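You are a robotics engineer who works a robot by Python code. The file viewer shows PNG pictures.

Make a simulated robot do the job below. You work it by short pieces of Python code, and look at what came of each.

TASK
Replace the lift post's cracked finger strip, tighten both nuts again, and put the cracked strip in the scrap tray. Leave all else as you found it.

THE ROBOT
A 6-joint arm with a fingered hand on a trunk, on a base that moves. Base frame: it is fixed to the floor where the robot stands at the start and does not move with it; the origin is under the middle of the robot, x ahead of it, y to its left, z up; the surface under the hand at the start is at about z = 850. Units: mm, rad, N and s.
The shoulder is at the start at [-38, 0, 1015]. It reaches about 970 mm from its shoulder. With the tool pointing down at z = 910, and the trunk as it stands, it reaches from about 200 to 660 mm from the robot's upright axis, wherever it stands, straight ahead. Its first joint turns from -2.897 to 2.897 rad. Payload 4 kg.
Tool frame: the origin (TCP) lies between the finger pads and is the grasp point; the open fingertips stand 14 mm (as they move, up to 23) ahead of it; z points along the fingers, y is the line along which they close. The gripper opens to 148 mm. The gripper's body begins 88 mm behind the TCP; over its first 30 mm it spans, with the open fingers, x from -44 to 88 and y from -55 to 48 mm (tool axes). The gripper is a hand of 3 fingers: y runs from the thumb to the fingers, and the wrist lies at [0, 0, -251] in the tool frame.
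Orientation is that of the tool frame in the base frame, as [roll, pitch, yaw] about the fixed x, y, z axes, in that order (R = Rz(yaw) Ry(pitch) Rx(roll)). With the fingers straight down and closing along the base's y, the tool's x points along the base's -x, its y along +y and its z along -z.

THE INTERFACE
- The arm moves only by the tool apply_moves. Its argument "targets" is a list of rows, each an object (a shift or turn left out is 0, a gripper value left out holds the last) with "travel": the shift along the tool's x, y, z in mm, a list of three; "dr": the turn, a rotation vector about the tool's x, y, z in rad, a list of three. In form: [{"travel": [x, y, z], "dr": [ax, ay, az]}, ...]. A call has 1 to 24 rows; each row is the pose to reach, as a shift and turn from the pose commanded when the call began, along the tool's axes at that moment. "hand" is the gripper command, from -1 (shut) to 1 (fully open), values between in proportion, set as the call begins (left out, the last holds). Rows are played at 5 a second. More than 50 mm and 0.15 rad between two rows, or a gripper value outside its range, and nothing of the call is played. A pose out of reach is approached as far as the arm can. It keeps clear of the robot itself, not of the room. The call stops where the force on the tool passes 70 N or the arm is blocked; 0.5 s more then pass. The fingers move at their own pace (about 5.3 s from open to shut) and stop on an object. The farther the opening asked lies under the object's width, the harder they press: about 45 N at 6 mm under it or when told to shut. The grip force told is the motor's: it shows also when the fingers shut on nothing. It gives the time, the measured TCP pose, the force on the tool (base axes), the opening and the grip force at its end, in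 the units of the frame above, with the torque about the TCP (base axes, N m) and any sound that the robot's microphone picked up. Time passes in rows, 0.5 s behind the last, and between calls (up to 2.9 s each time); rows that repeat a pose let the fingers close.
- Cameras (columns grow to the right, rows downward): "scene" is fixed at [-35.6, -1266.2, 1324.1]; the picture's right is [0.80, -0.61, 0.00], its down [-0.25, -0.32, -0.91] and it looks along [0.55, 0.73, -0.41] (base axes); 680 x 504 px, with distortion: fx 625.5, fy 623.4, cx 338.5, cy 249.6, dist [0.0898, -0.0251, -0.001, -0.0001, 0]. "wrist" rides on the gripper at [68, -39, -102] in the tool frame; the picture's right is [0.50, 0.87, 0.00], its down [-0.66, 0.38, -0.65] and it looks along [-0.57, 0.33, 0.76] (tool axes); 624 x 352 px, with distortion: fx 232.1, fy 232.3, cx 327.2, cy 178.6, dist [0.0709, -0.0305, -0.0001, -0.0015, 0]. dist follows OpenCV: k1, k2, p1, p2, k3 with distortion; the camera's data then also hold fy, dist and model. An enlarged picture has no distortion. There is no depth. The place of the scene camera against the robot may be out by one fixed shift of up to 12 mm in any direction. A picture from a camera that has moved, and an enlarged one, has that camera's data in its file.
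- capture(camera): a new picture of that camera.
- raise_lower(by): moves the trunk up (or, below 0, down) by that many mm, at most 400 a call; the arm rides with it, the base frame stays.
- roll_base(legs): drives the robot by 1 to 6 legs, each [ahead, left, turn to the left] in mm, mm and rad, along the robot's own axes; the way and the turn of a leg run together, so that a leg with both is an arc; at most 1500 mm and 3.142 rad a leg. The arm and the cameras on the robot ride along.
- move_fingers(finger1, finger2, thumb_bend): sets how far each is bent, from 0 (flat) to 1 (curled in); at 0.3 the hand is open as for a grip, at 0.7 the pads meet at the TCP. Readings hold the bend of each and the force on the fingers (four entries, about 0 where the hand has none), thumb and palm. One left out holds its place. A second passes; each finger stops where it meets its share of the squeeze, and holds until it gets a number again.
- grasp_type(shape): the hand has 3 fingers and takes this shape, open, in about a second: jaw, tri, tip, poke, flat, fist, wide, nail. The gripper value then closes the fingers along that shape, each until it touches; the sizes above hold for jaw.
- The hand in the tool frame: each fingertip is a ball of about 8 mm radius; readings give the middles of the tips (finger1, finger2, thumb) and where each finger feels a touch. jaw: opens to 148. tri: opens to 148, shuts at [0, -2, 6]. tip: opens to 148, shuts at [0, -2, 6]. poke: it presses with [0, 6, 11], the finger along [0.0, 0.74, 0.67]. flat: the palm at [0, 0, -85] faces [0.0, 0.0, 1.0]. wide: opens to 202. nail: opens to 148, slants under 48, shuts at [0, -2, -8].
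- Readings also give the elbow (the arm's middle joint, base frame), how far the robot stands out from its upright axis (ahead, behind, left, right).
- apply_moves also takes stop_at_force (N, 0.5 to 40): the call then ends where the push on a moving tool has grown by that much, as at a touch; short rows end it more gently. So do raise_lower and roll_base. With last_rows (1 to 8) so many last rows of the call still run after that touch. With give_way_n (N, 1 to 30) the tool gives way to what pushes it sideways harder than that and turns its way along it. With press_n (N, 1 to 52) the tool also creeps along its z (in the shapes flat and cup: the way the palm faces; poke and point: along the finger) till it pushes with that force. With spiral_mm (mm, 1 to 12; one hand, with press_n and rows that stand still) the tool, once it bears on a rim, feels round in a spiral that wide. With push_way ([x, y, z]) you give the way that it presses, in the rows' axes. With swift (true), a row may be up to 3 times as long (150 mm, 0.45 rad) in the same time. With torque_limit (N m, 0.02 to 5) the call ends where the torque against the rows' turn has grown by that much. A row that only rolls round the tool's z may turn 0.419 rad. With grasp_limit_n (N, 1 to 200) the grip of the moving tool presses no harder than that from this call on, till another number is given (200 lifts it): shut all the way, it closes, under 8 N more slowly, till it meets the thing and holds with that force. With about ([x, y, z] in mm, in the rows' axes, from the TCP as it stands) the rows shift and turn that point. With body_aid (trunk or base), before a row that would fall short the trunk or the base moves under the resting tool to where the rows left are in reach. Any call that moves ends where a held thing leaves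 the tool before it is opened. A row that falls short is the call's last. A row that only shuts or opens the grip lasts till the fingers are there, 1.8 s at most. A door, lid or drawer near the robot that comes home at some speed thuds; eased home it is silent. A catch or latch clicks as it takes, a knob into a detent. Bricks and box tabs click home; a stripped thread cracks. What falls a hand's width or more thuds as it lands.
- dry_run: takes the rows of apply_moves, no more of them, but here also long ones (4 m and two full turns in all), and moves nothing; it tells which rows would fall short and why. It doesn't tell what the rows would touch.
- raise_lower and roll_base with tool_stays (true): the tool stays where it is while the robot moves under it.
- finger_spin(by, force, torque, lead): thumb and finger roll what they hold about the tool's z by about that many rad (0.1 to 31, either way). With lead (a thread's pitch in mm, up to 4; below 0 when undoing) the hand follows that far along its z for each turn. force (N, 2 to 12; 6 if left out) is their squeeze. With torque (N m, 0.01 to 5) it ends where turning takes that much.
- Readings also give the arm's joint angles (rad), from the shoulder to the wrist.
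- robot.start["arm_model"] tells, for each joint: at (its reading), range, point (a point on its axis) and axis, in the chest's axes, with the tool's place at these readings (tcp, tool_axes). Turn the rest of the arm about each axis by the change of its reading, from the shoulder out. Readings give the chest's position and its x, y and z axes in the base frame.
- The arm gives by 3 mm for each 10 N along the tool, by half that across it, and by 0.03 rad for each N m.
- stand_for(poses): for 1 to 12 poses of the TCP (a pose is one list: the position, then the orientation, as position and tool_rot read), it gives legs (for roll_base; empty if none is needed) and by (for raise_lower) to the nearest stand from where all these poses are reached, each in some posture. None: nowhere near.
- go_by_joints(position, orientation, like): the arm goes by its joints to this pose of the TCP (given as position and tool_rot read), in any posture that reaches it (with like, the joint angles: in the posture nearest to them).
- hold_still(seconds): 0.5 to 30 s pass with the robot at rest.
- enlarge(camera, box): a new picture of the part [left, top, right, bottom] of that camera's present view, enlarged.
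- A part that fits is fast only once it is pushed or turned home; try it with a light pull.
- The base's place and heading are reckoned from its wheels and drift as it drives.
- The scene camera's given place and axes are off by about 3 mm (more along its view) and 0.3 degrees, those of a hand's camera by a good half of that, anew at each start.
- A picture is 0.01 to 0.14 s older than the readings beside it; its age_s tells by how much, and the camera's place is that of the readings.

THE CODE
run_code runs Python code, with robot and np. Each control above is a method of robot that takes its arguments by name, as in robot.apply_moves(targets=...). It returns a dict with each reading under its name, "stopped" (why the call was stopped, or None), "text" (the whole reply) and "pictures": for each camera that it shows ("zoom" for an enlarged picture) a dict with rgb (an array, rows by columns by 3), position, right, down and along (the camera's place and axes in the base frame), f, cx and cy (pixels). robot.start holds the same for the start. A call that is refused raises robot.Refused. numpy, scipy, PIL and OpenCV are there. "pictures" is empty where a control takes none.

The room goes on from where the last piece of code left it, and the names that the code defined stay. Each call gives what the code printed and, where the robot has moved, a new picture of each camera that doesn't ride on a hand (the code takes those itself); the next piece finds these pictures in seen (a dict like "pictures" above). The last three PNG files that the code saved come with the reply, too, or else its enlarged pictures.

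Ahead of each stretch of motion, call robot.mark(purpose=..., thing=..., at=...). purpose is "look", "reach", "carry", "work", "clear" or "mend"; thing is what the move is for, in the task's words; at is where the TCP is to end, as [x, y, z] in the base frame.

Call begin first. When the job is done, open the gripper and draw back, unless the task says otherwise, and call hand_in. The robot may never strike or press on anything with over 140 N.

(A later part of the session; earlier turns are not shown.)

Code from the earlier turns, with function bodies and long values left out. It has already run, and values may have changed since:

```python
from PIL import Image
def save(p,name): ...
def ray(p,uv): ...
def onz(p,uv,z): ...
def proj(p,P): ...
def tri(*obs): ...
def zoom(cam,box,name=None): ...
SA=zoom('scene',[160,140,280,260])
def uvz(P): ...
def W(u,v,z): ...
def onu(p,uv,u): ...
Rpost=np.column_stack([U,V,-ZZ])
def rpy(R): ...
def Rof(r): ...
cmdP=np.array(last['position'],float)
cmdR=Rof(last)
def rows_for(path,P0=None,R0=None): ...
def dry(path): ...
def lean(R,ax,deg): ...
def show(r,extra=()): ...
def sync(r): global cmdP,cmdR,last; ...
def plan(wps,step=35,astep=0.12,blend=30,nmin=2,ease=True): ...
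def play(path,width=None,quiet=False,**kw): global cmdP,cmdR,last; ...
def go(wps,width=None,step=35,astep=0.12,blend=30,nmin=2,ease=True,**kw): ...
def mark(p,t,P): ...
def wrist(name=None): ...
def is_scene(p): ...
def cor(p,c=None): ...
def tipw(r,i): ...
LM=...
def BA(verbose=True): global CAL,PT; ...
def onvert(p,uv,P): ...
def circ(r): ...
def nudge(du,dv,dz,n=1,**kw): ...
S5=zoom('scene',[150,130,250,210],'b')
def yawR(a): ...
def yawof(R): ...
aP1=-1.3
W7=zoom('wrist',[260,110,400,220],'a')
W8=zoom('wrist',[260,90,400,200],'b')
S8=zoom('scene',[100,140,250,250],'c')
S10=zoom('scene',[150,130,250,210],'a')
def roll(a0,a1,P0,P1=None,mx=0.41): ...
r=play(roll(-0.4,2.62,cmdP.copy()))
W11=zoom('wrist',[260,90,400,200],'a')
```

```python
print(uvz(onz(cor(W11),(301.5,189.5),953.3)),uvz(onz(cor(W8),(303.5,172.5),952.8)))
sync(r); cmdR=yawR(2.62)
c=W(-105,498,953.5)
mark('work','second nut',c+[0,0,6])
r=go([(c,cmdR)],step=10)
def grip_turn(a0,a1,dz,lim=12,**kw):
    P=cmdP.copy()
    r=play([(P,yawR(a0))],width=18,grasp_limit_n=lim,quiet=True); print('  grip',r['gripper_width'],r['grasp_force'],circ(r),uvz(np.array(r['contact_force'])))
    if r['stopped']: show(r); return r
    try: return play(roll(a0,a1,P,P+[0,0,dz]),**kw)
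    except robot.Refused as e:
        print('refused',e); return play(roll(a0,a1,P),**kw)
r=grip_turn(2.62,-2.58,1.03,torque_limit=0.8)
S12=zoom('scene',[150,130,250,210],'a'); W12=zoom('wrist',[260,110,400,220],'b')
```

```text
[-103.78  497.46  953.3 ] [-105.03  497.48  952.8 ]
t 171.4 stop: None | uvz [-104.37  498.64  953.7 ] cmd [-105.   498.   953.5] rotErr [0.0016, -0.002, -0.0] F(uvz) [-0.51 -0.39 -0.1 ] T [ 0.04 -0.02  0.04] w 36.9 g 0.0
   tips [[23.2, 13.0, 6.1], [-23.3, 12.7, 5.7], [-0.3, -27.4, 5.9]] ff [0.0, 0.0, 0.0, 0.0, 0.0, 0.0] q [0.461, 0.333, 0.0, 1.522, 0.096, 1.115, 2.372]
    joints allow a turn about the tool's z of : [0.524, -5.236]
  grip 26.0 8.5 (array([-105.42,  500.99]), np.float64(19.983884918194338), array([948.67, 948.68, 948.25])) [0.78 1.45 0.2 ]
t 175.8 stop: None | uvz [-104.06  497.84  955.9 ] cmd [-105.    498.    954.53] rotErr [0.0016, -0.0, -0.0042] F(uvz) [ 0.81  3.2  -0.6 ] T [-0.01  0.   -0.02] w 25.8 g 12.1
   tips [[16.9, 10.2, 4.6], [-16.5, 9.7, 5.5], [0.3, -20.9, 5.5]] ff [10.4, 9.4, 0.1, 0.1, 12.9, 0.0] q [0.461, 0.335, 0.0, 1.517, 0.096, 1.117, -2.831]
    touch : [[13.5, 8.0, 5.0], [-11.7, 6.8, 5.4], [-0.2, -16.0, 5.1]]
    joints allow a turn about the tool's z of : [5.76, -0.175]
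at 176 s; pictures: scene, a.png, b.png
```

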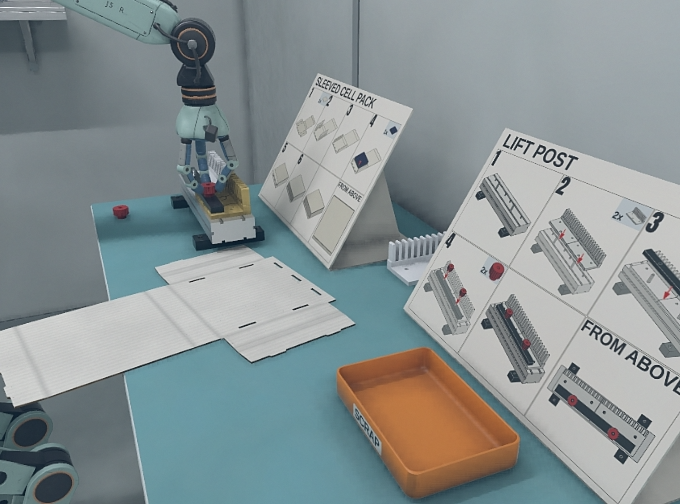

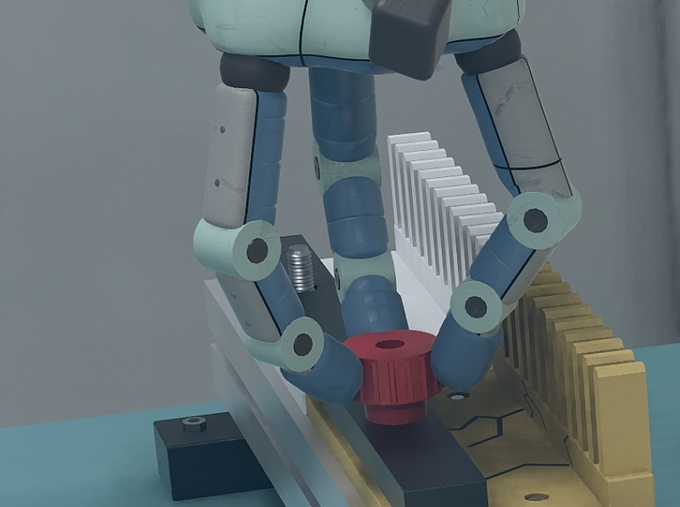

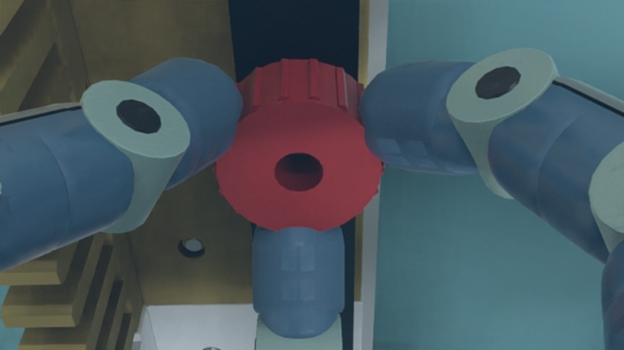

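```python
def swing_back(a0,a1,Pend=None,lift=8,width=35):
    P=cmdP.copy(); Pend=P if Pend is None else Pend
    rl=roll(a0,a1,P,Pend); n=len(rl)
    h=[0.6]+[1]*(n-3)+[0.9,0.45]
    path=[(P,yawR(a0))]+[(Q+[0,0,lift*k],R) for (Q,R),k in zip(rl,h)]+[(Pend,yawR(a1))]
    try: return play(path,width=width,quiet=True)
    except robot.Refused as e:
        print('refused',e); up=np.array([0,0,lift])
        return play([(P,yawR(a0)),(P+up,yawR(a0))]+roll(a0,a1,P+up,Pend+up)+[(Pend,yawR(a1))],width=width,quiet=True)
for k in range(4):
    r=swing_back(-2.58,2.62,W(-105,498.7,cmdP[2]-(0.7 if k==0 else 0)))
    if r['stopped']: show(r); break
    r=grip_turn(2.62,-2.58,1.03,torque_limit=0.8)
    if r['stopped']: break
else:
    r=nudge(0,0,5,n=4,stop_at_force=6)
S13=zoom('scene',[150,130,250,210],'a'); W13=zoom('wrist',[260,110,400,220],'b')
```

```text
refused row 2 steps farther than a row can; nothing moved
  grip 26.4 11.3 (array([-105.39,  499.23]), np.float64(19.38407771822595), array([948.82, 949.55, 948.53])) [0.42 1.24 0.5 ]
t 184.6 stop: None | uvz [-105.22  498.13  955.4 ] cmd [-105.    498.7   954.86] rotErr [0.0004, -0.0, -0.0022] F(uvz) [-1.64  1.65 -1.7 ] T [-0.05 -0.02 -0.02] w 26.9 g 12.4
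   tips [[15.4, 10.0, 5.8], [-18.4, 10.6, 4.2], [-0.2, -19.9, 4.6]] ff [8.7, 9.0, 0.0, 0.0, 12.5, 0.0] q [0.463, 0.337, 0.0, 1.513, 0.094, 1.122, -2.831]
    touch : [[11.7, 7.4, 5.2], [-12.8, 6.5, 5.3], [-0.7, -15.4, 4.7]]
    joints allow a turn about the tool's z of : [5.76, -0.175]
refused row 2 steps farther than a row can; nothing moved
  grip 24.0 7.7 (array([-105.16,  499.01]), np.float64(19.938128204902558), array([950.99, 949.63, 949.77])) [ 1.73  1.11 -1.  ]
t 193.5 stop: None | uvz [-105.78  497.14  955.7 ] cmd [-105.    498.7   955.89] rotErr [-0.0016, -0.005, -0.0002] F(uvz) [2.   2.59 0.6 ] T [-0.03  0.01  0.  ] w 24.4 g 12.0
   tips [[16.6, 9.8, 4.6], [-17.6, 8.7, 6.2], [0.0, -19.8, 6.3]] ff [9.5, 11.8, 0.1, 0.1, 13.0, 0.1] q [0.466, 0.337, 0.0, 1.511, 0.101, 1.122, -2.836]
    touch : [[12.5, 7.4, 4.8], [-12.9, 7.5, 6.4], [-0.2, -16.0, 6.0]]
    joints allow a turn about the tool's z of : [5.76, -0.175]
refused row 2 steps farther than a row can; nothing moved
  grip 25.8 12.1 (array([-104.81,  498.78]), np.float64(19.718449895069043), array([950.68, 950.25, 951.17])) [0.61 0.36 0.  ]
t 202.2 stop: None | uvz [-104.49  498.57  957.7 ] cmd [-105.    498.7   956.92] rotErr [-0.0026, 0.001, 0.0008] F(uvz) [-0.41 -0.41 -0.4 ] T [0.02 0.03 0.  ] w 25.0 g 12.3
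   tips [[17.2, 9.1, 6.1], [-17.8, 9.1, 5.7], [0.1, -20.8, 6.5]] ff [10.9, 10.4, 0.0, 0.0, 11.4, 0.0] q [0.463, 0.337, 0.0, 1.508, 0.094, 1.127, -2.827]
    touch : [[12.8, 5.9, 5.8], [-12.2, 8.5, 5.3], [0.2, -15.7, 6.2]]
    joints allow a turn about the tool's z of : [5.76, -0.175]
refused row 2 steps farther than a row can; nothing moved
  grip 27.0 8.4 (array([-105.81,  499.66]), np.float64(20.615323080487858), array([951.88, 950.86, 952.56])) [-0.09  1.26 -0.3 ]
t 210.9 stop: None | uvz [-104.47  497.84  959.4 ] cmd [-105.    498.7   957.95] rotErr [0.0016, -0.003, -0.0032] F(uvz) [0.2 1.6 0.1] T [ 0.   -0.02  0.02] w 27.0 g 11.8
   tips [[17.5, 10.2, 4.4], [-16.1, 9.0, 5.5], [0.2, -20.0, 5.4]] ff [9.6, 9.9, 0.0, 0.0, 11.4, 0.1] q [0.464, 0.332, 0.0, 1.513, 0.098, 1.124, -2.834]
    touch : [[13.3, 6.8, 4.3], [-12.0, 6.8, 4.7], [0.4, -15.4, 5.3]]
    joints allow a turn about the tool's z of : [5.76, -0.175]
t 212.2 stop: None | uvz [-106.53  498.26  964.  ] cmd [-105.    498.7   962.95] rotErr [0.0026, -0.006, -0.0002] F(uvz) [ 1.97  1.67 -1.4 ] T [-0.07  0.03 -0.02] w 27.1 g 11.8
   tips [[18.0, 10.2, 5.1], [-17.0, 9.1, 5.4], [0.1, -20.7, 4.1]] ff [7.6, 7.7, 0.1, 0.1, 8.9, 0.1] q [0.466, 0.325, 0.0, 1.506, 0.099, 1.136, -2.831]
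    touch : [[13.0, 7.9, 4.7], [-11.5, 7.2, 5.9], [1.0, -15.0, 5.7]]
    joints allow a turn about the tool's z of : [5.76, -0.175]
at 212 s; pictures: scene, a.png, b.png
```

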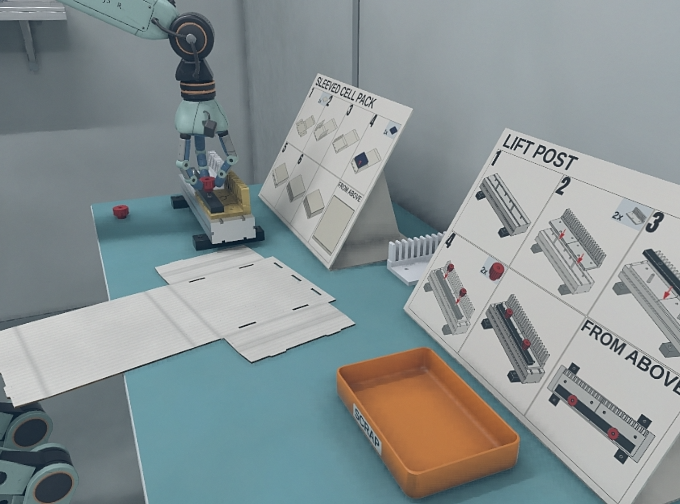

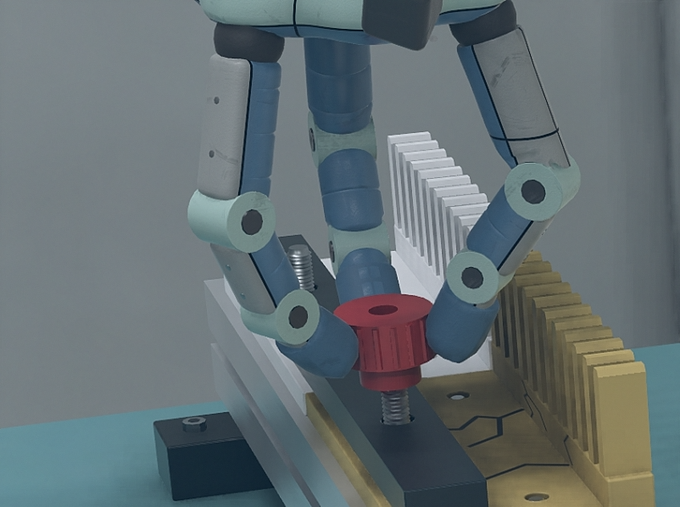

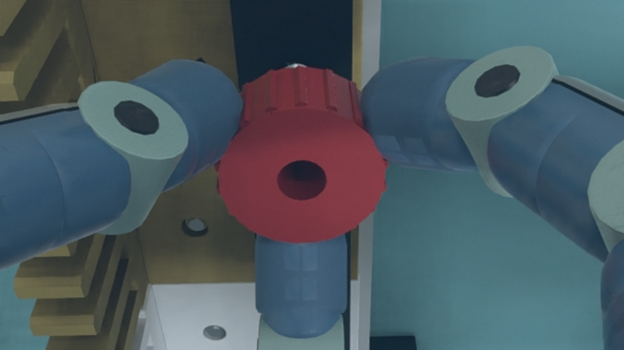

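```python
PK2=(-110,350)
mark('carry','second nut',W(*PK2,872))
r=nudge(0,0.7,10,n=3,stop_at_force=6)
if not r['stopped']:
    p=uvz(cmdP)
    r=go([(W(p[0],p[1],995),cmdR),(W(-108,385,985),yawR(-1.9)),(W(*PK2,925),yawR(aP1)),(W(*PK2,880),yawR(aP1))],step=22,blend=[15,40,30])
    r=nudge(0,0,-14,n=7,stop_at_force=2.5)
W14=zoom('wrist',[260,110,400,220],'a'); S14=zoom('scene',[90,190,210,280],'b')
```

```text
t 213.2 stop: None | uvz [-104.79  497.4   974.3 ] cmd [-105.    499.4   972.95] rotErr [0.0026, -0.004, -0.0002] F(uvz) [-0.41  0.   -1.1 ] T [-0.03 -0.01  0.04] w 27.0 g 8.6
   tips [[18.0, 10.2, 5.1], [-16.4, 9.1, 5.0], [0.1, -20.7, 4.1]] ff [8.1, 7.0, 0.1, 0.0, 8.1, 0.0] q [0.466, 0.321, 0.0, 1.484, 0.096, 1.166, -2.827]
    touch : [[14.5, 7.0, 4.9], [-11.0, 7.4, 4.6], [-0.4, -15.2, 5.1]]
    joints allow a turn about the tool's z of : [5.76, -0.175]
t 217.0 stop: None | uvz [-110.11  348.77  881.9 ] cmd [-110.  350.  880.] rotErr [0.0006, 0.002, -0.002] F(uvz) [ 0.41  0.41 -0.5 ] T [ 0.    0.   -0.01] w 26.7 g 8.5
   tips [[17.6, 11.0, 3.9], [-17.5, 9.1, 5.9], [0.0, -20.2, 5.2]] ff [7.4, 6.6, 0.0, 0.1, 7.5, 0.1] q [0.539, 0.115, 0.0, 2.131, 0.147, 0.738, -1.695]
    touch : [[13.4, 8.0, 4.8], [-11.9, 6.8, 5.0], [-0.9, -14.4, 5.5]]
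    joints allow a turn about the tool's z of : [4.712, -1.222]
t 218.9 stop: stopped in row 7: the force on the tool changed by as much as was asked; the commanded pose now lies on the row's line, as far along as the tool got | uvz [-110.98  349.4   872.  ] cmd [-110.98  349.4   872.  ] rotErr [0.0, 0.0, 0.0] F(uvz) [-0.07  0.12  0.9 ] T [-0.03  0.01  0.02] w 26.6 g 9.5
   tips [[17.4, 10.3, 4.9], [-16.3, 9.7, 4.8], [0.1, -20.6, 4.1]] ff [8.5, 7.5, 0.1, 0.0, 8.3, 0.0] q [0.536, 0.133, 0.0, 2.142, 0.15, 0.707, -1.698]
    touch : [[12.2, 7.1, 4.9], [-11.0, 6.3, 5.7], [-0.4, -14.8, 5.2]]
    joints allow a turn about the tool's z of : [4.712, -1.222]
    stopped in row 7 : the force on the tool changed by as much as was asked; the commanded pose now lies on the row's line, as far along as the tool got
at 219 s; pictures: scene, a.png, b.png
```

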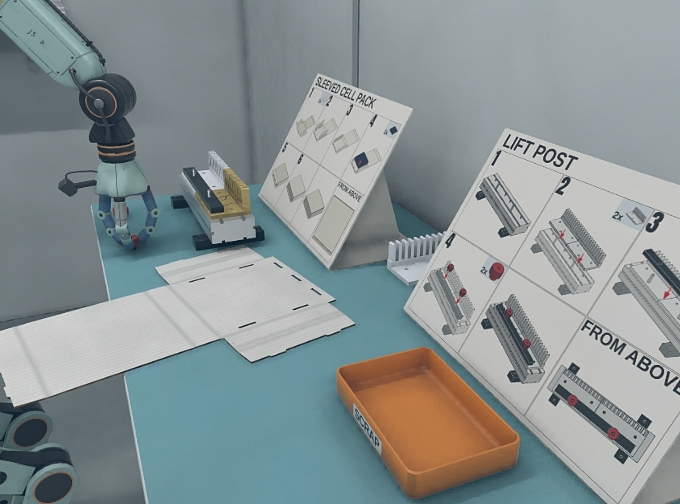

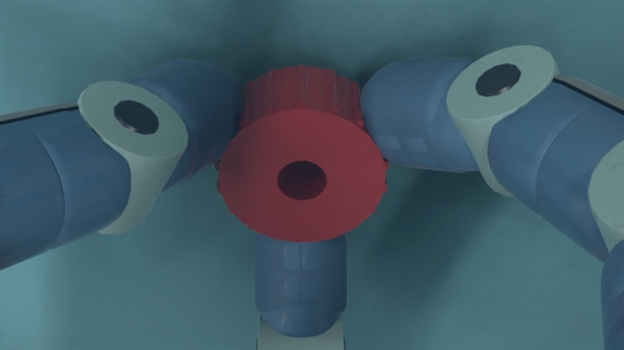

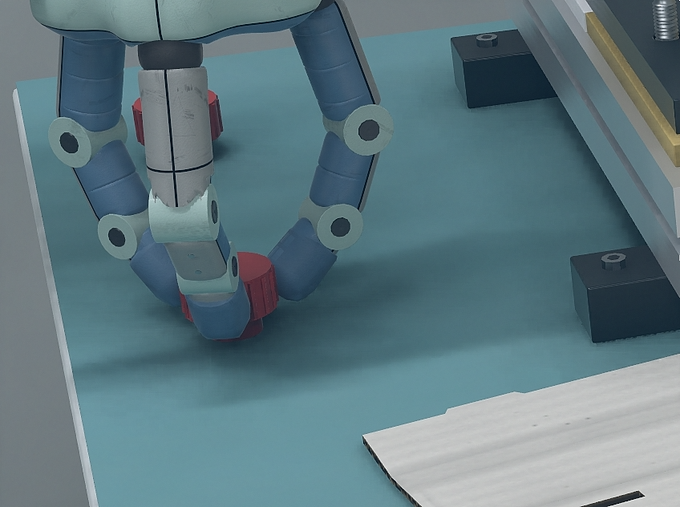

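```python
mark('clear','second nut',cmdP+[0,0,60])
r=nudge(0,0,0,n=2,width=42); rP2=r
W15=zoom('wrist',[260,110,400,220],'a')
Rb=yawR(0.009)   # post axis is 0.5 deg off U
print(uvz(Rb[:,0]))
GB=W(-33.6,498,934)
mark('reach','clamp bar',GB)
p=uvz(cmdP)
r=go([(W(p[0],p[1],935),cmdR),(W(-80,410,990),yawR(-0.7)),(GB+W(0,-8,60),Rb),(GB+W(0,-1,24),Rb)],width=78,step=28,blend=[25,45,25])
W16=wrist('b'); S16=zoom('scene',[110,140,260,260],'c')
```

```text
t 220.0 stop: None | uvz [-111.01  349.3   871.6 ] cmd [-110.98  349.4   872.  ] rotErr [0.0, 0.0, 0.0] F(uvz) [1.07 0.97 0.2 ] T [0.   0.01 0.  ] w 42.9 g 0.1
   tips [[24.5, 13.7, 5.1], [-24.8, 15.3, 6.0], [-0.1, -28.6, 5.4]] ff [0.0, 0.0, 0.1, 0.0, 0.0, 0.0] q [0.536, 0.134, 0.0, 2.142, 0.15, 0.707, -1.698]
    mean force : [0.16, 0.26, 0.72]
    joints allow a turn about the tool's z of : [4.712, -1.222]
[1.   0.01 0.  ]
t 223.9 stop: None | uvz [-33.89 497.1  958.3 ] cmd [-33.6 497.  958. ] rotErr [0.0006, 0.003, 0.004] F(uvz) [-0.31  0.8   0.  ] T [ 0.01 -0.    0.  ] w 77.0 g 0.2
   tips [[39.9, 23.3, 6.3], [-39.9, 22.9, 6.0], [0.1, -45.4, 5.7]] ff [0.1, 0.0, 0.0, 0.0, 0.0, 0.1] q [0.323, 0.302, 0.0, 1.546, 0.072, 1.112, -0.089]
    joints allow a turn about the tool's z of : [2.967, -2.793]
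at 224 s; pictures: scene, a.png, b.png, c.png
```

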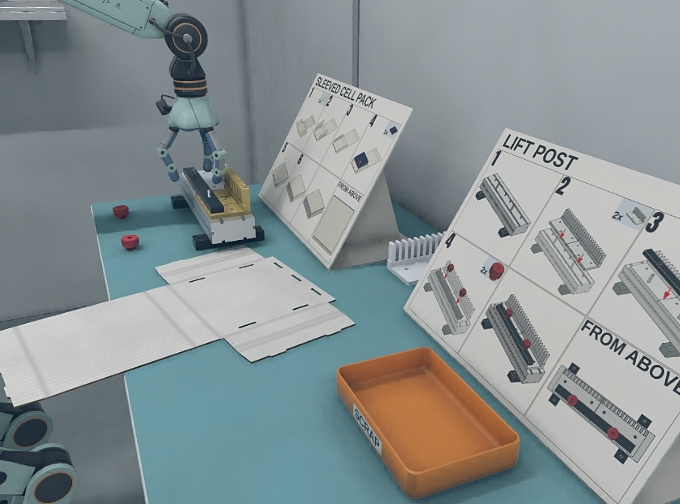

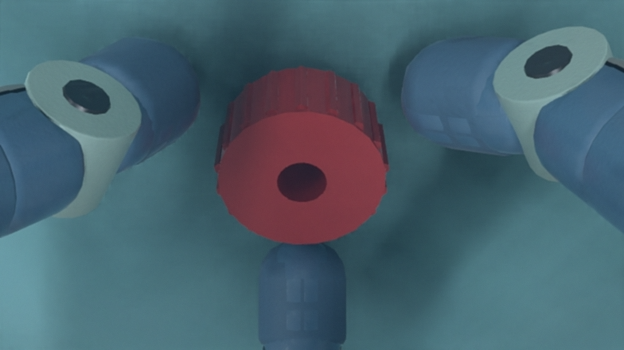

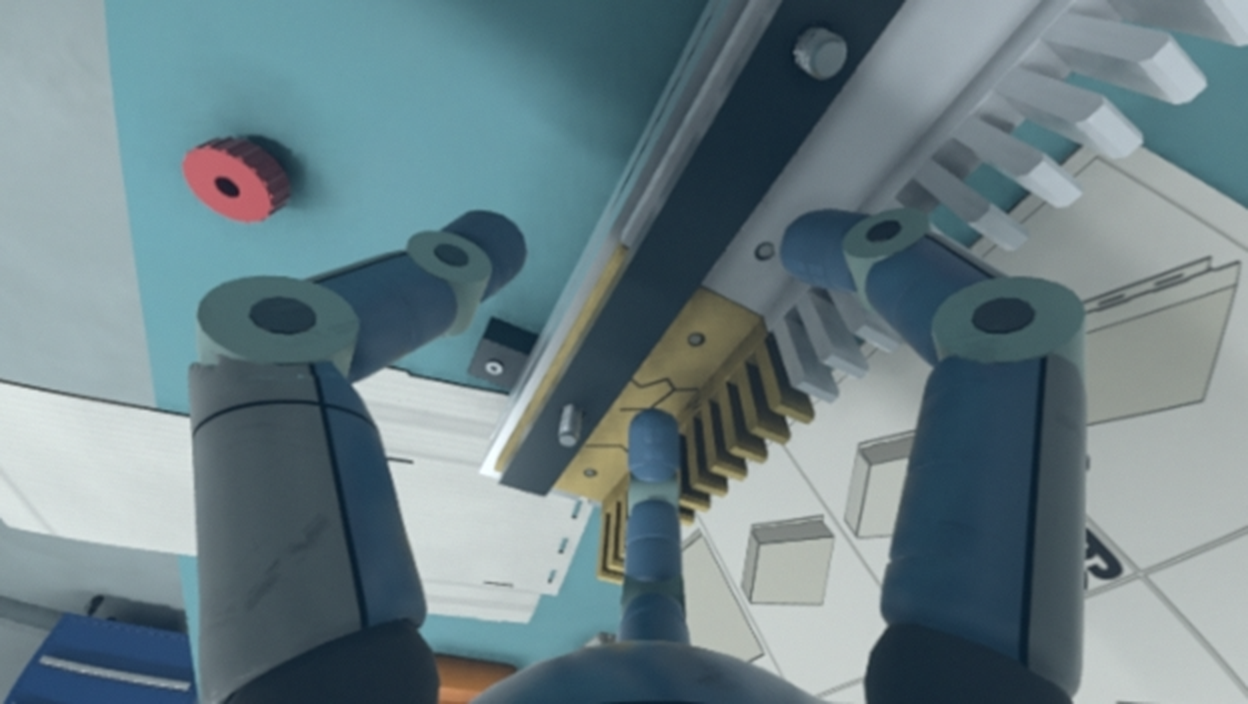

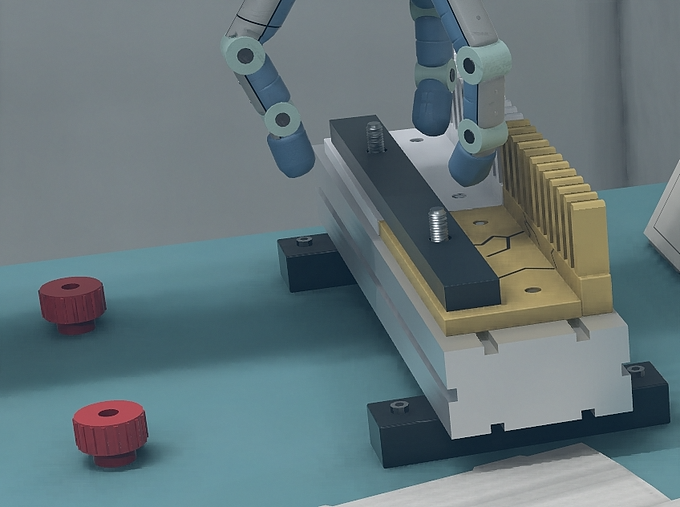

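```python
r16=r
W16a=zoom('wrist',[360,0,460,60],'a'); W16b=zoom('wrist',[235,110,400,255],'b')
r=go([(W(-33.6,497.5,932.5),Rb)],step=5,stop_at_force=3)
S17=zoom('scene',[160,150,260,230],'c')
```

```text
t 225.7 stop: None | uvz [-32.58 496.98 933.7 ] cmd [-33.6 497.5 932.5] rotErr [-0.0016, 0.001, 0.004] F(uvz) [1.19 0.21 3.1 ] T [-0.08 -0.09  0.  ] w 77.0 g 0.1
   tips [[39.9, 23.3, 6.3], [-39.9, 22.9, 6.0], [0.1, -45.4, 5.7]] ff [0.4, 2.6, 0.0, 0.0, 0.1, 0.0] q [0.318, 0.328, 0.0, 1.585, 0.072, 1.045, -0.089]
    touch : [[42.2, 23.3, 15.0], [-42.6, 22.7, 14.2], None]
    joints allow a turn about the tool's z of : [2.967, -2.793]
at 226 s; pictures: scene, a.png, b.png, c.png
```

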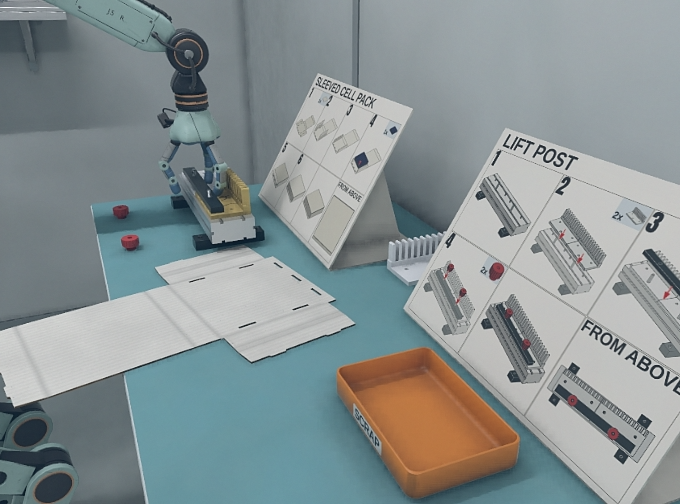

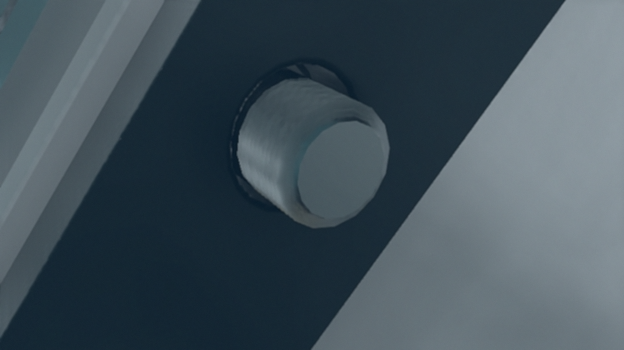

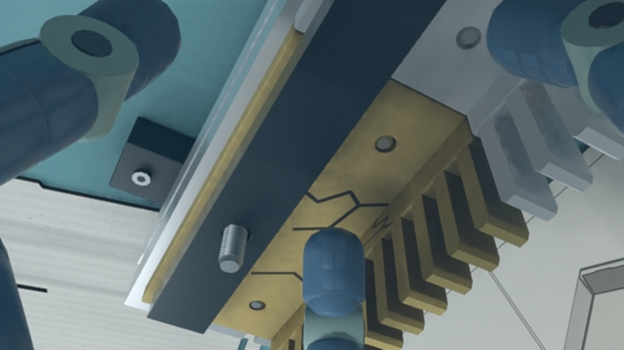

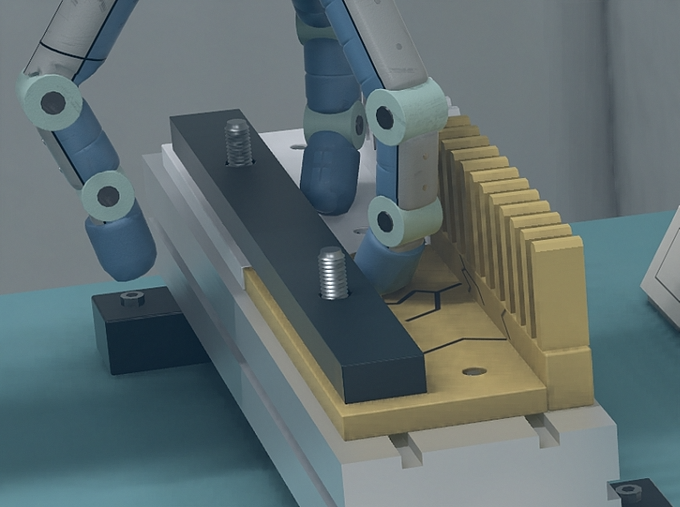

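```python
r=play([(cmdP+W(-0.5,0,0.8),cmdR)]*9,width=10,grasp_limit_n=14)
print([uvz(tipw(r,i)) for i in range(3)])
W18=wrist('a'); S18=zoom('scene',[160,150,260,230],'b')
```

```text
t 229.1 stop: None | uvz [-34.25 497.71 932.9 ] cmd [-34.1 497.5 933.3] rotErr [-0.0016, 0.0, -0.0] F(uvz) [-4.91  4.23  4.6 ] T [ 0.07 -0.08  0.  ] w 29.0 g 13.9
   tips [[22.7, 16.4, 3.8], [-13.6, 17.1, 4.0], [0.1, -18.4, 6.3]] ff [9.4, 15.1, 0.1, 0.0, 20.6, 0.0] q [0.318, 0.328, 0.0, 1.58, 0.07, 1.051, -0.089]
    mean force : [1.88, -4.82, 3.22]
    touch : [[23.4, 11.9, 4.2], [-13.6, 12.2, 4.7], [0.4, -12.0, 6.2]]
    joints allow a turn about the tool's z of : [2.967, -2.793]
[array([-11.7 , 514.32, 929.13]), array([-48.01, 514.69, 928.93]), array([-33.99, 479.32, 926.57])]
at 229 s; pictures: scene, a.png, b.png
```

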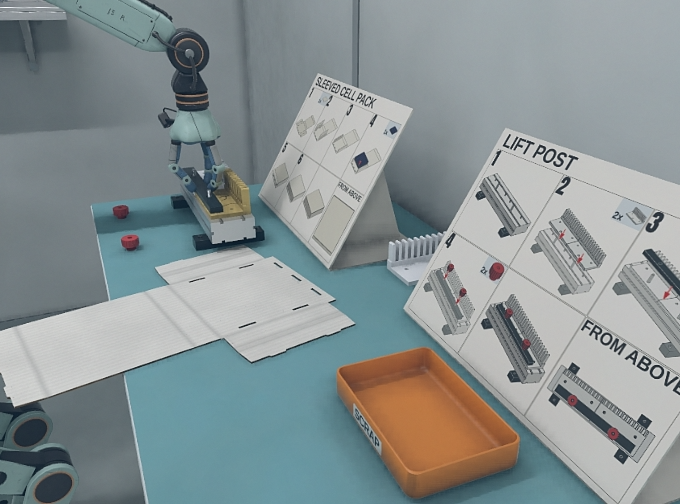

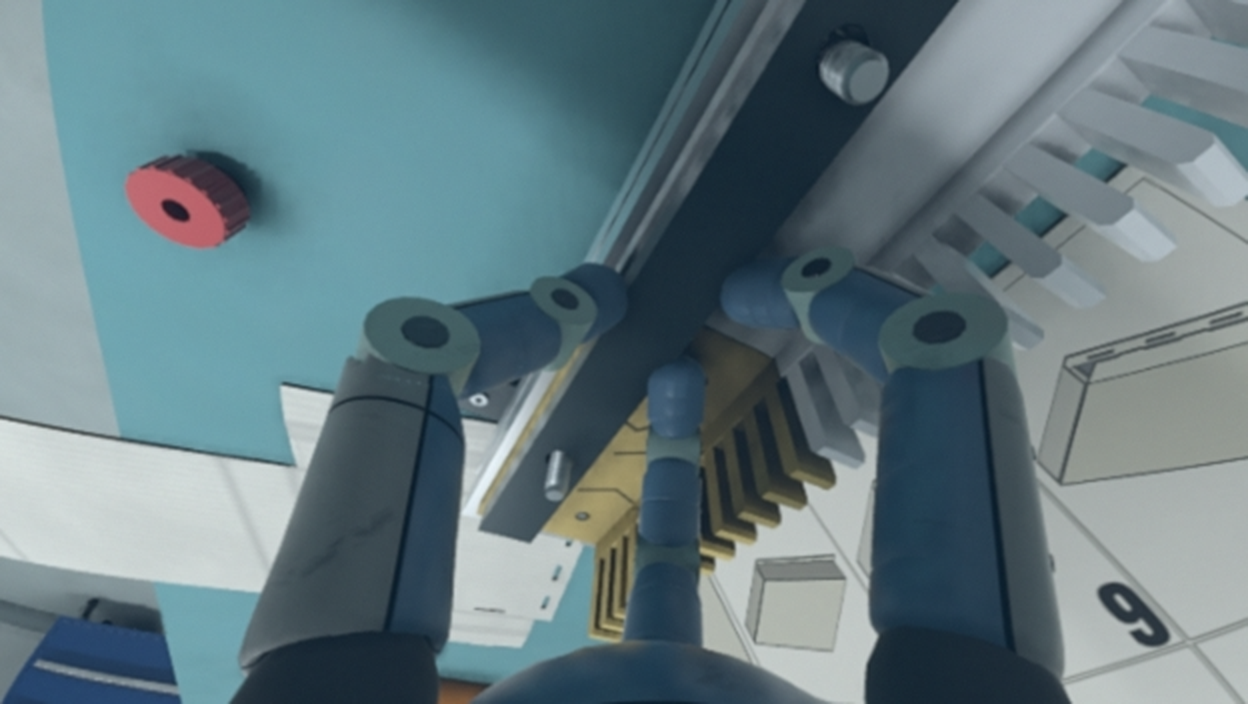

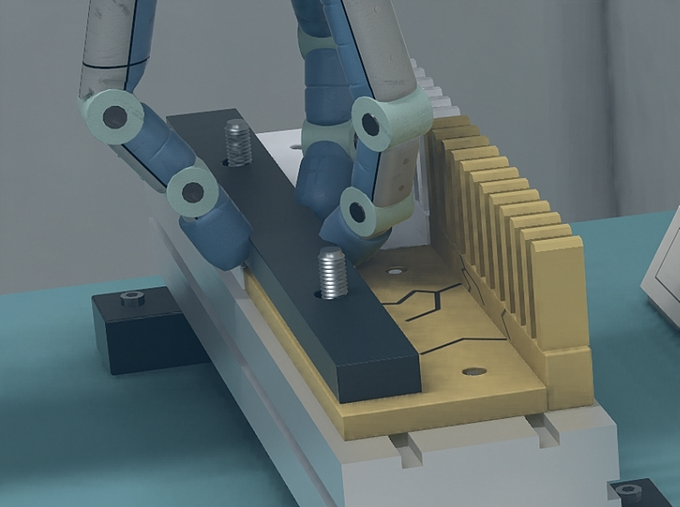

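```python
PB=W(-20,412,864)
mark('carry','clamp bar',PB)
r=play([(cmdP+W(-0.7,1.2,1.5),cmdR),(cmdP+W(-1,2,4),cmdR),(cmdP+W(-1,2.5,7),cmdR),(cmdP+W(-1,2.5,10),cmdR)],stop_at_force=15)
print([uvz(tipw(r,i)) for i in range(3)])
W19=wrist('a'); S19=zoom('scene',[160,150,260,230],'b')
```

```text
t 230.3 stop: None | uvz [-35.07 499.36 942.1 ] cmd [-35.1 500.  943.3] rotErr [-0.0016, 0.001, 0.002] F(uvz) [-0.75  0.71 -1.9 ] T [-0.01 -0.01 -0.05] w 27.5 g 14.0
   tips [[23.2, 14.6, 3.6], [-13.6, 15.2, 5.2], [-0.2, -17.5, 7.0]] ff [8.3, 13.1, 0.0, 0.0, 20.8, 0.0] q [0.321, 0.326, 0.0, 1.562, 0.072, 1.072, -0.091]
    touch : [[24.3, 10.2, 5.4], [-13.9, 10.0, 5.9], [-0.1, -14.0, 5.6]]
    joints allow a turn about the tool's z of : [2.967, -2.793]
[array([-12.03, 514.22, 938.55]), array([-48.84, 514.42, 936.91]), array([-35.08, 481.87, 935.07])]
at 230 s; pictures: scene, a.png, b.png
```

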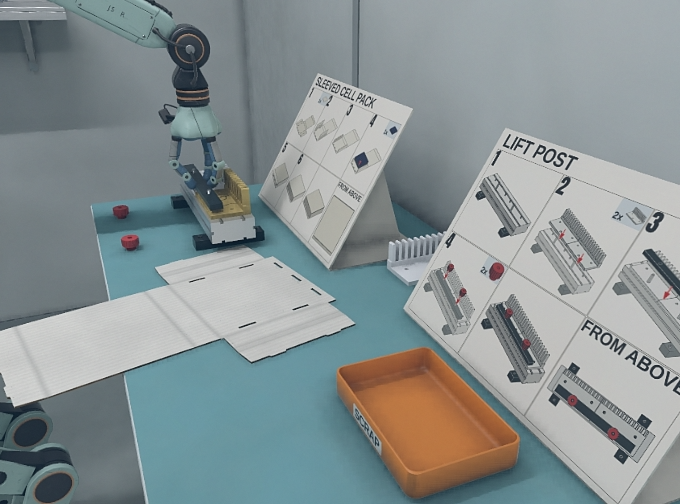

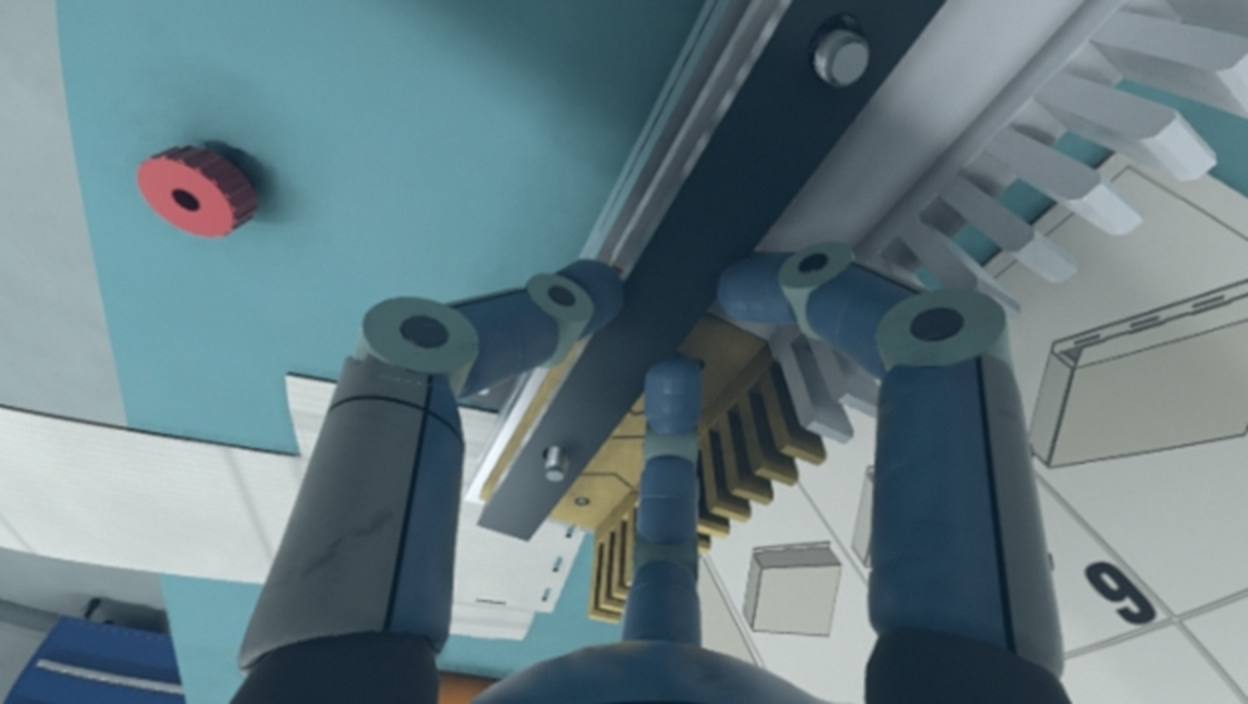

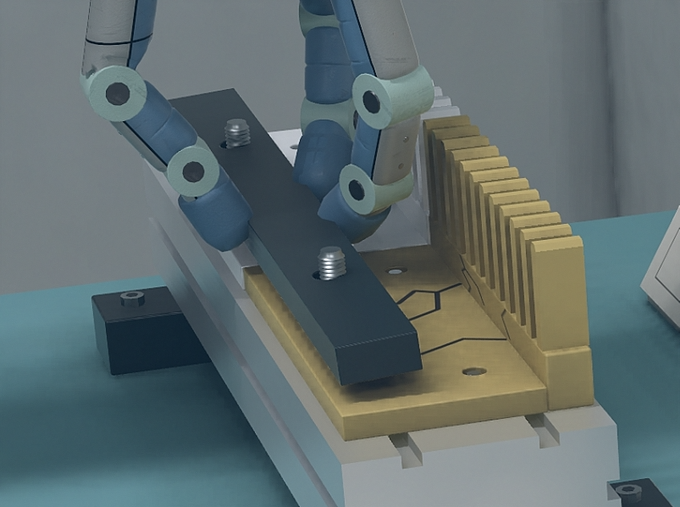

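```python
Wq=zoom('wrist',[280,110,400,220])
r=robot.hold_still(seconds=1.0); last=r; show(r)
S20=zoom('scene',[160,150,260,230]); W20=zoom('wrist',[280,110,400,220])
Image.fromarray(np.hstack([S19['rgb'][130:420,160:460],S20['rgb'][130:420,160:460]])).resize((1500,725),Image.LANCZOS).save('a.png')
Image.fromarray(np.hstack([Wq['rgb'],W20['rgb']])).save('b.png')
for S,uvs in [(S17,[(343,366),(425,355),(344,403),(426,392)]),(S19,[(334,347),(415,331),(340,384),(421,368)])]:
    print([uvz(onu(cor(S),uv,-168)) for uv in uvs])
```

```text
t 231.3 stop: None | uvz [-35.12 499.58 942.2 ] cmd [-35.1 500.  943.3] rotErr [-0.0036, 0.003, 0.002] F(uvz) [-0.53  0.34 -2.2 ] T [ 0.01 -0.   -0.04] w 27.9 g 14.0
   tips [[23.2, 14.6, 3.6], [-13.6, 15.2, 5.2], [-0.4, -19.1, 6.8]] ff [8.2, 12.8, 0.0, 0.0, 20.8, 0.0] q [0.321, 0.326, 0.0, 1.56, 0.072, 1.072, -0.089]
    mean force : [0.36, -0.5, -2.11]
    touch : [[24.0, 10.2, 5.9], [-13.8, 9.8, 4.4], [0.0, -13.8, 4.9]]
[array([-168.  ,  486.34,  930.65]), array([-168.  ,  510.1 ,  930.62]), array([-168.  ,  485.74,  919.49]), array([-168.  ,  509.59,  919.37])]
[array([-168.  ,  484.24,  936.69]), array([-168.  ,  507.74,  938.25]), array([-168.  ,  485.05,  925.38]), array([-168.  ,  508.66,  926.86])]
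at 231 s; pictures: scene, a.png, b.png
```

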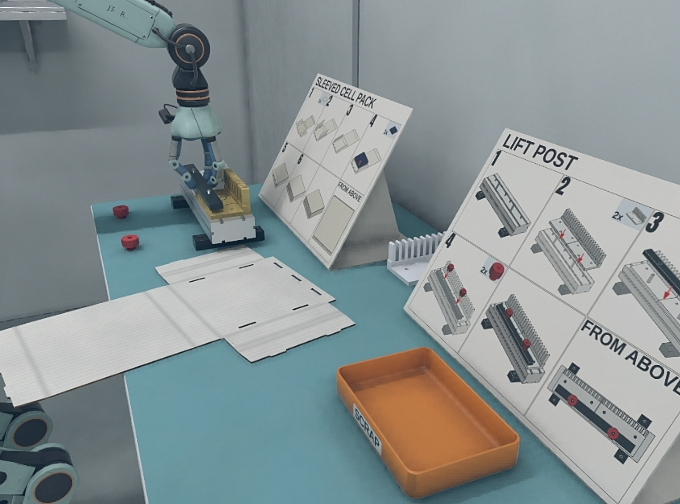

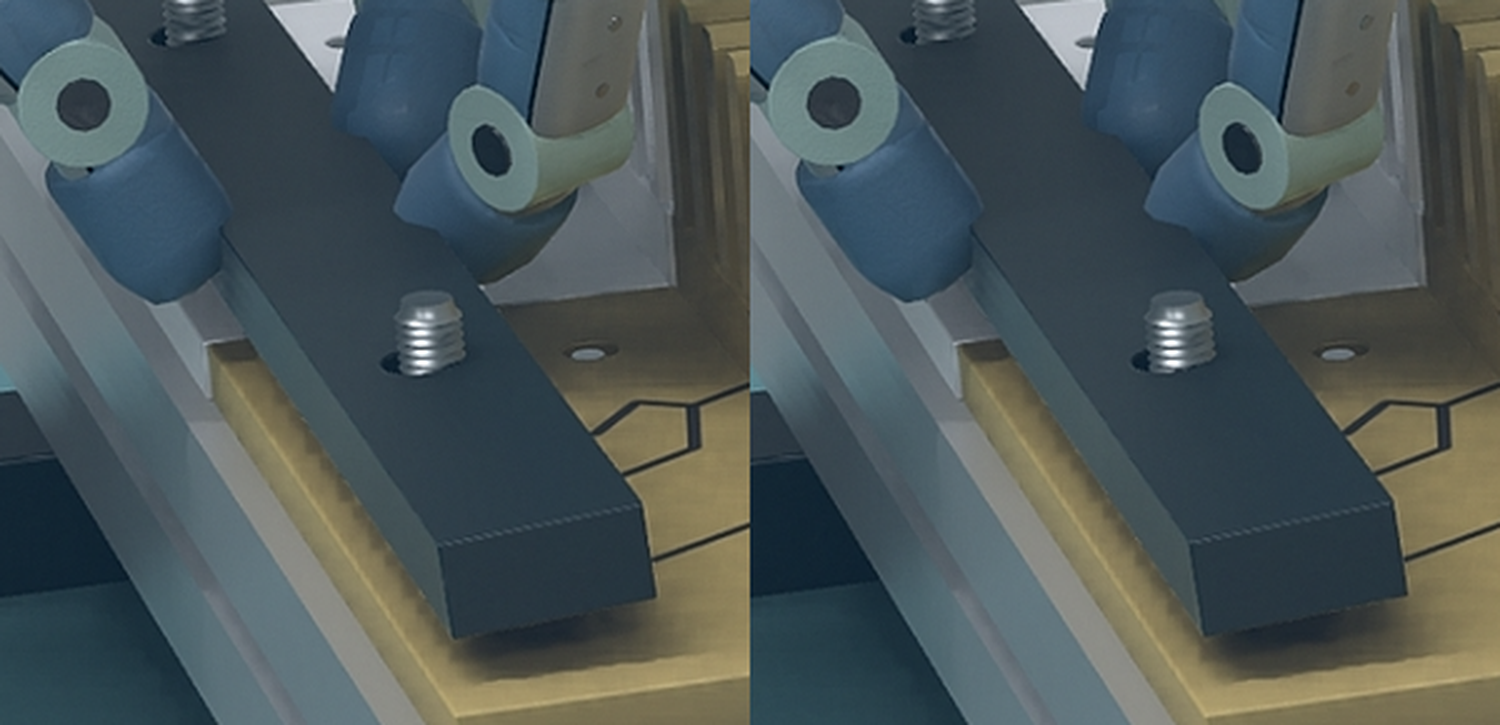

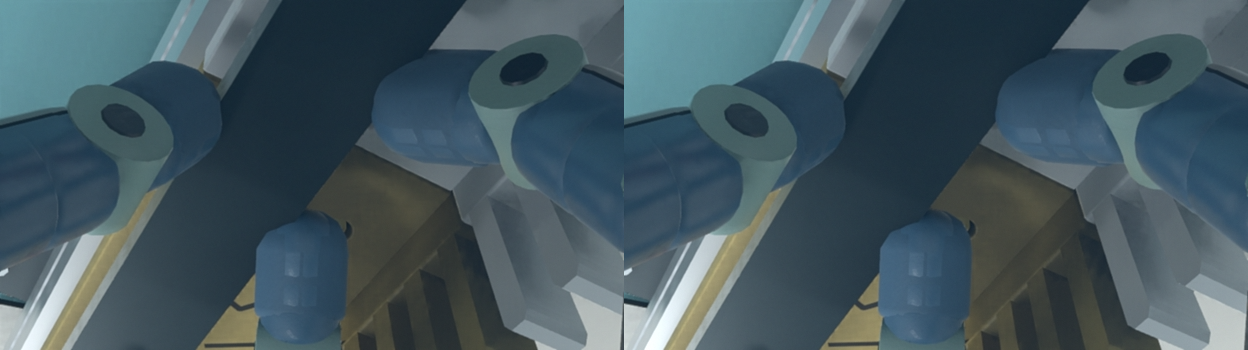

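```python
r=go([(cmdP+W(0,1.2,5),cmdR),(cmdP+W(0,1.2,27),cmdR)],step=5,stop_at_force=5)
S21=zoom('scene',[160,140,260,220],'a')
if not r['stopped'] and r['gripper_width']>20:
    p=uvz(cmdP)
    r=go([(W(p[0],p[1]-8,p[2]+5),cmdR),(W(-22,416,p[2]+2),cmdR),(W(-20,414,874),cmdR)],step=15,blend=[5,30])
    r=nudge(0,0,-14,n=7,stop_at_force=3)
W22=wrist('b'); S22=zoom('scene',[100,160,240,270],'c')
```

```text
t 233.3 stop: None | uvz [-34.58 503.36 971.  ] cmd [-35.1 501.2 970.3] rotErr [-0.0036, 0.003, 0.002] F(uvz) [ 0.15  0.58 -2.4 ] T [-0.   -0.02  0.04] w 27.9 g 14.1
   tips [[23.2, 14.6, 3.6], [-13.6, 15.2, 5.2], [-0.4, -19.1, 6.8]] ff [8.0, 13.2, 0.0, 0.1, 21.2, 0.0] q [0.325, 0.305, 0.0, 1.506, 0.07, 1.147, -0.089]
    touch : [[24.4, 8.9, 5.3], [-14.5, 10.8, 5.7], [0.6, -14.4, 6.7]]
    joints allow a turn about the tool's z of : [2.967, -2.793]
t 236.5 stop: None | uvz [-18.63 414.33 874.4 ] cmd [-20. 414. 874.] rotErr [-0.0036, 0.003, 0.002] F(uvz) [-0.05 -0.19 -2.5 ] T [-0.01 -0.01 -0.03] w 27.9 g 13.5
   tips [[23.2, 14.6, 3.6], [-13.6, 15.2, 5.2], [-0.4, -19.1, 6.8]] ff [7.9, 13.2, 0.0, 0.0, 21.3, 0.0] q [0.288, 0.218, 0.0, 1.963, 0.082, 0.777, -0.082]
    touch : [[24.5, 8.8, 4.7], [-13.8, 9.5, 6.4], [-0.4, -13.8, 7.0]]
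    joints allow a turn about the tool's z of : [2.967, -2.793]
t 238.0 stop: stopped in row 5: the force on the tool changed by as much as was asked; the commanded pose now lies on the row's line, as far along as the tool got | uvz [-18.82 415.2  868.1 ] cmd [-18.82 415.2  868.1 ] rotErr [0.0, 0.0, 0.0] F(uvz) [ 0.21 -1.19 -1.1 ] T [ 0.01 -0.02  0.  ] w 28.4 g 14.0
   tips [[23.2, 14.6, 3.6], [-13.6, 15.2, 5.2], [-0.4, -19.1, 6.8]] ff [7.8, 13.5, 0.1, 0.1, 21.8, 0.0] q [0.288, 0.23, 0.0, 1.967, 0.082, 0.761, -0.084]
    touch : [[24.1, 9.2, 4.8], [-15.0, 10.5, 6.8], [-0.1, -14.0, 6.8]]
    joints allow a turn about the tool's z of : [2.967, -2.793]
    stopped in row 5 : the force on the tool changed by as much as was asked; the commanded pose now lies on the row's line, as far along as the tool got
at 238 s; pictures: scene, a.png, b.png, c.png
```

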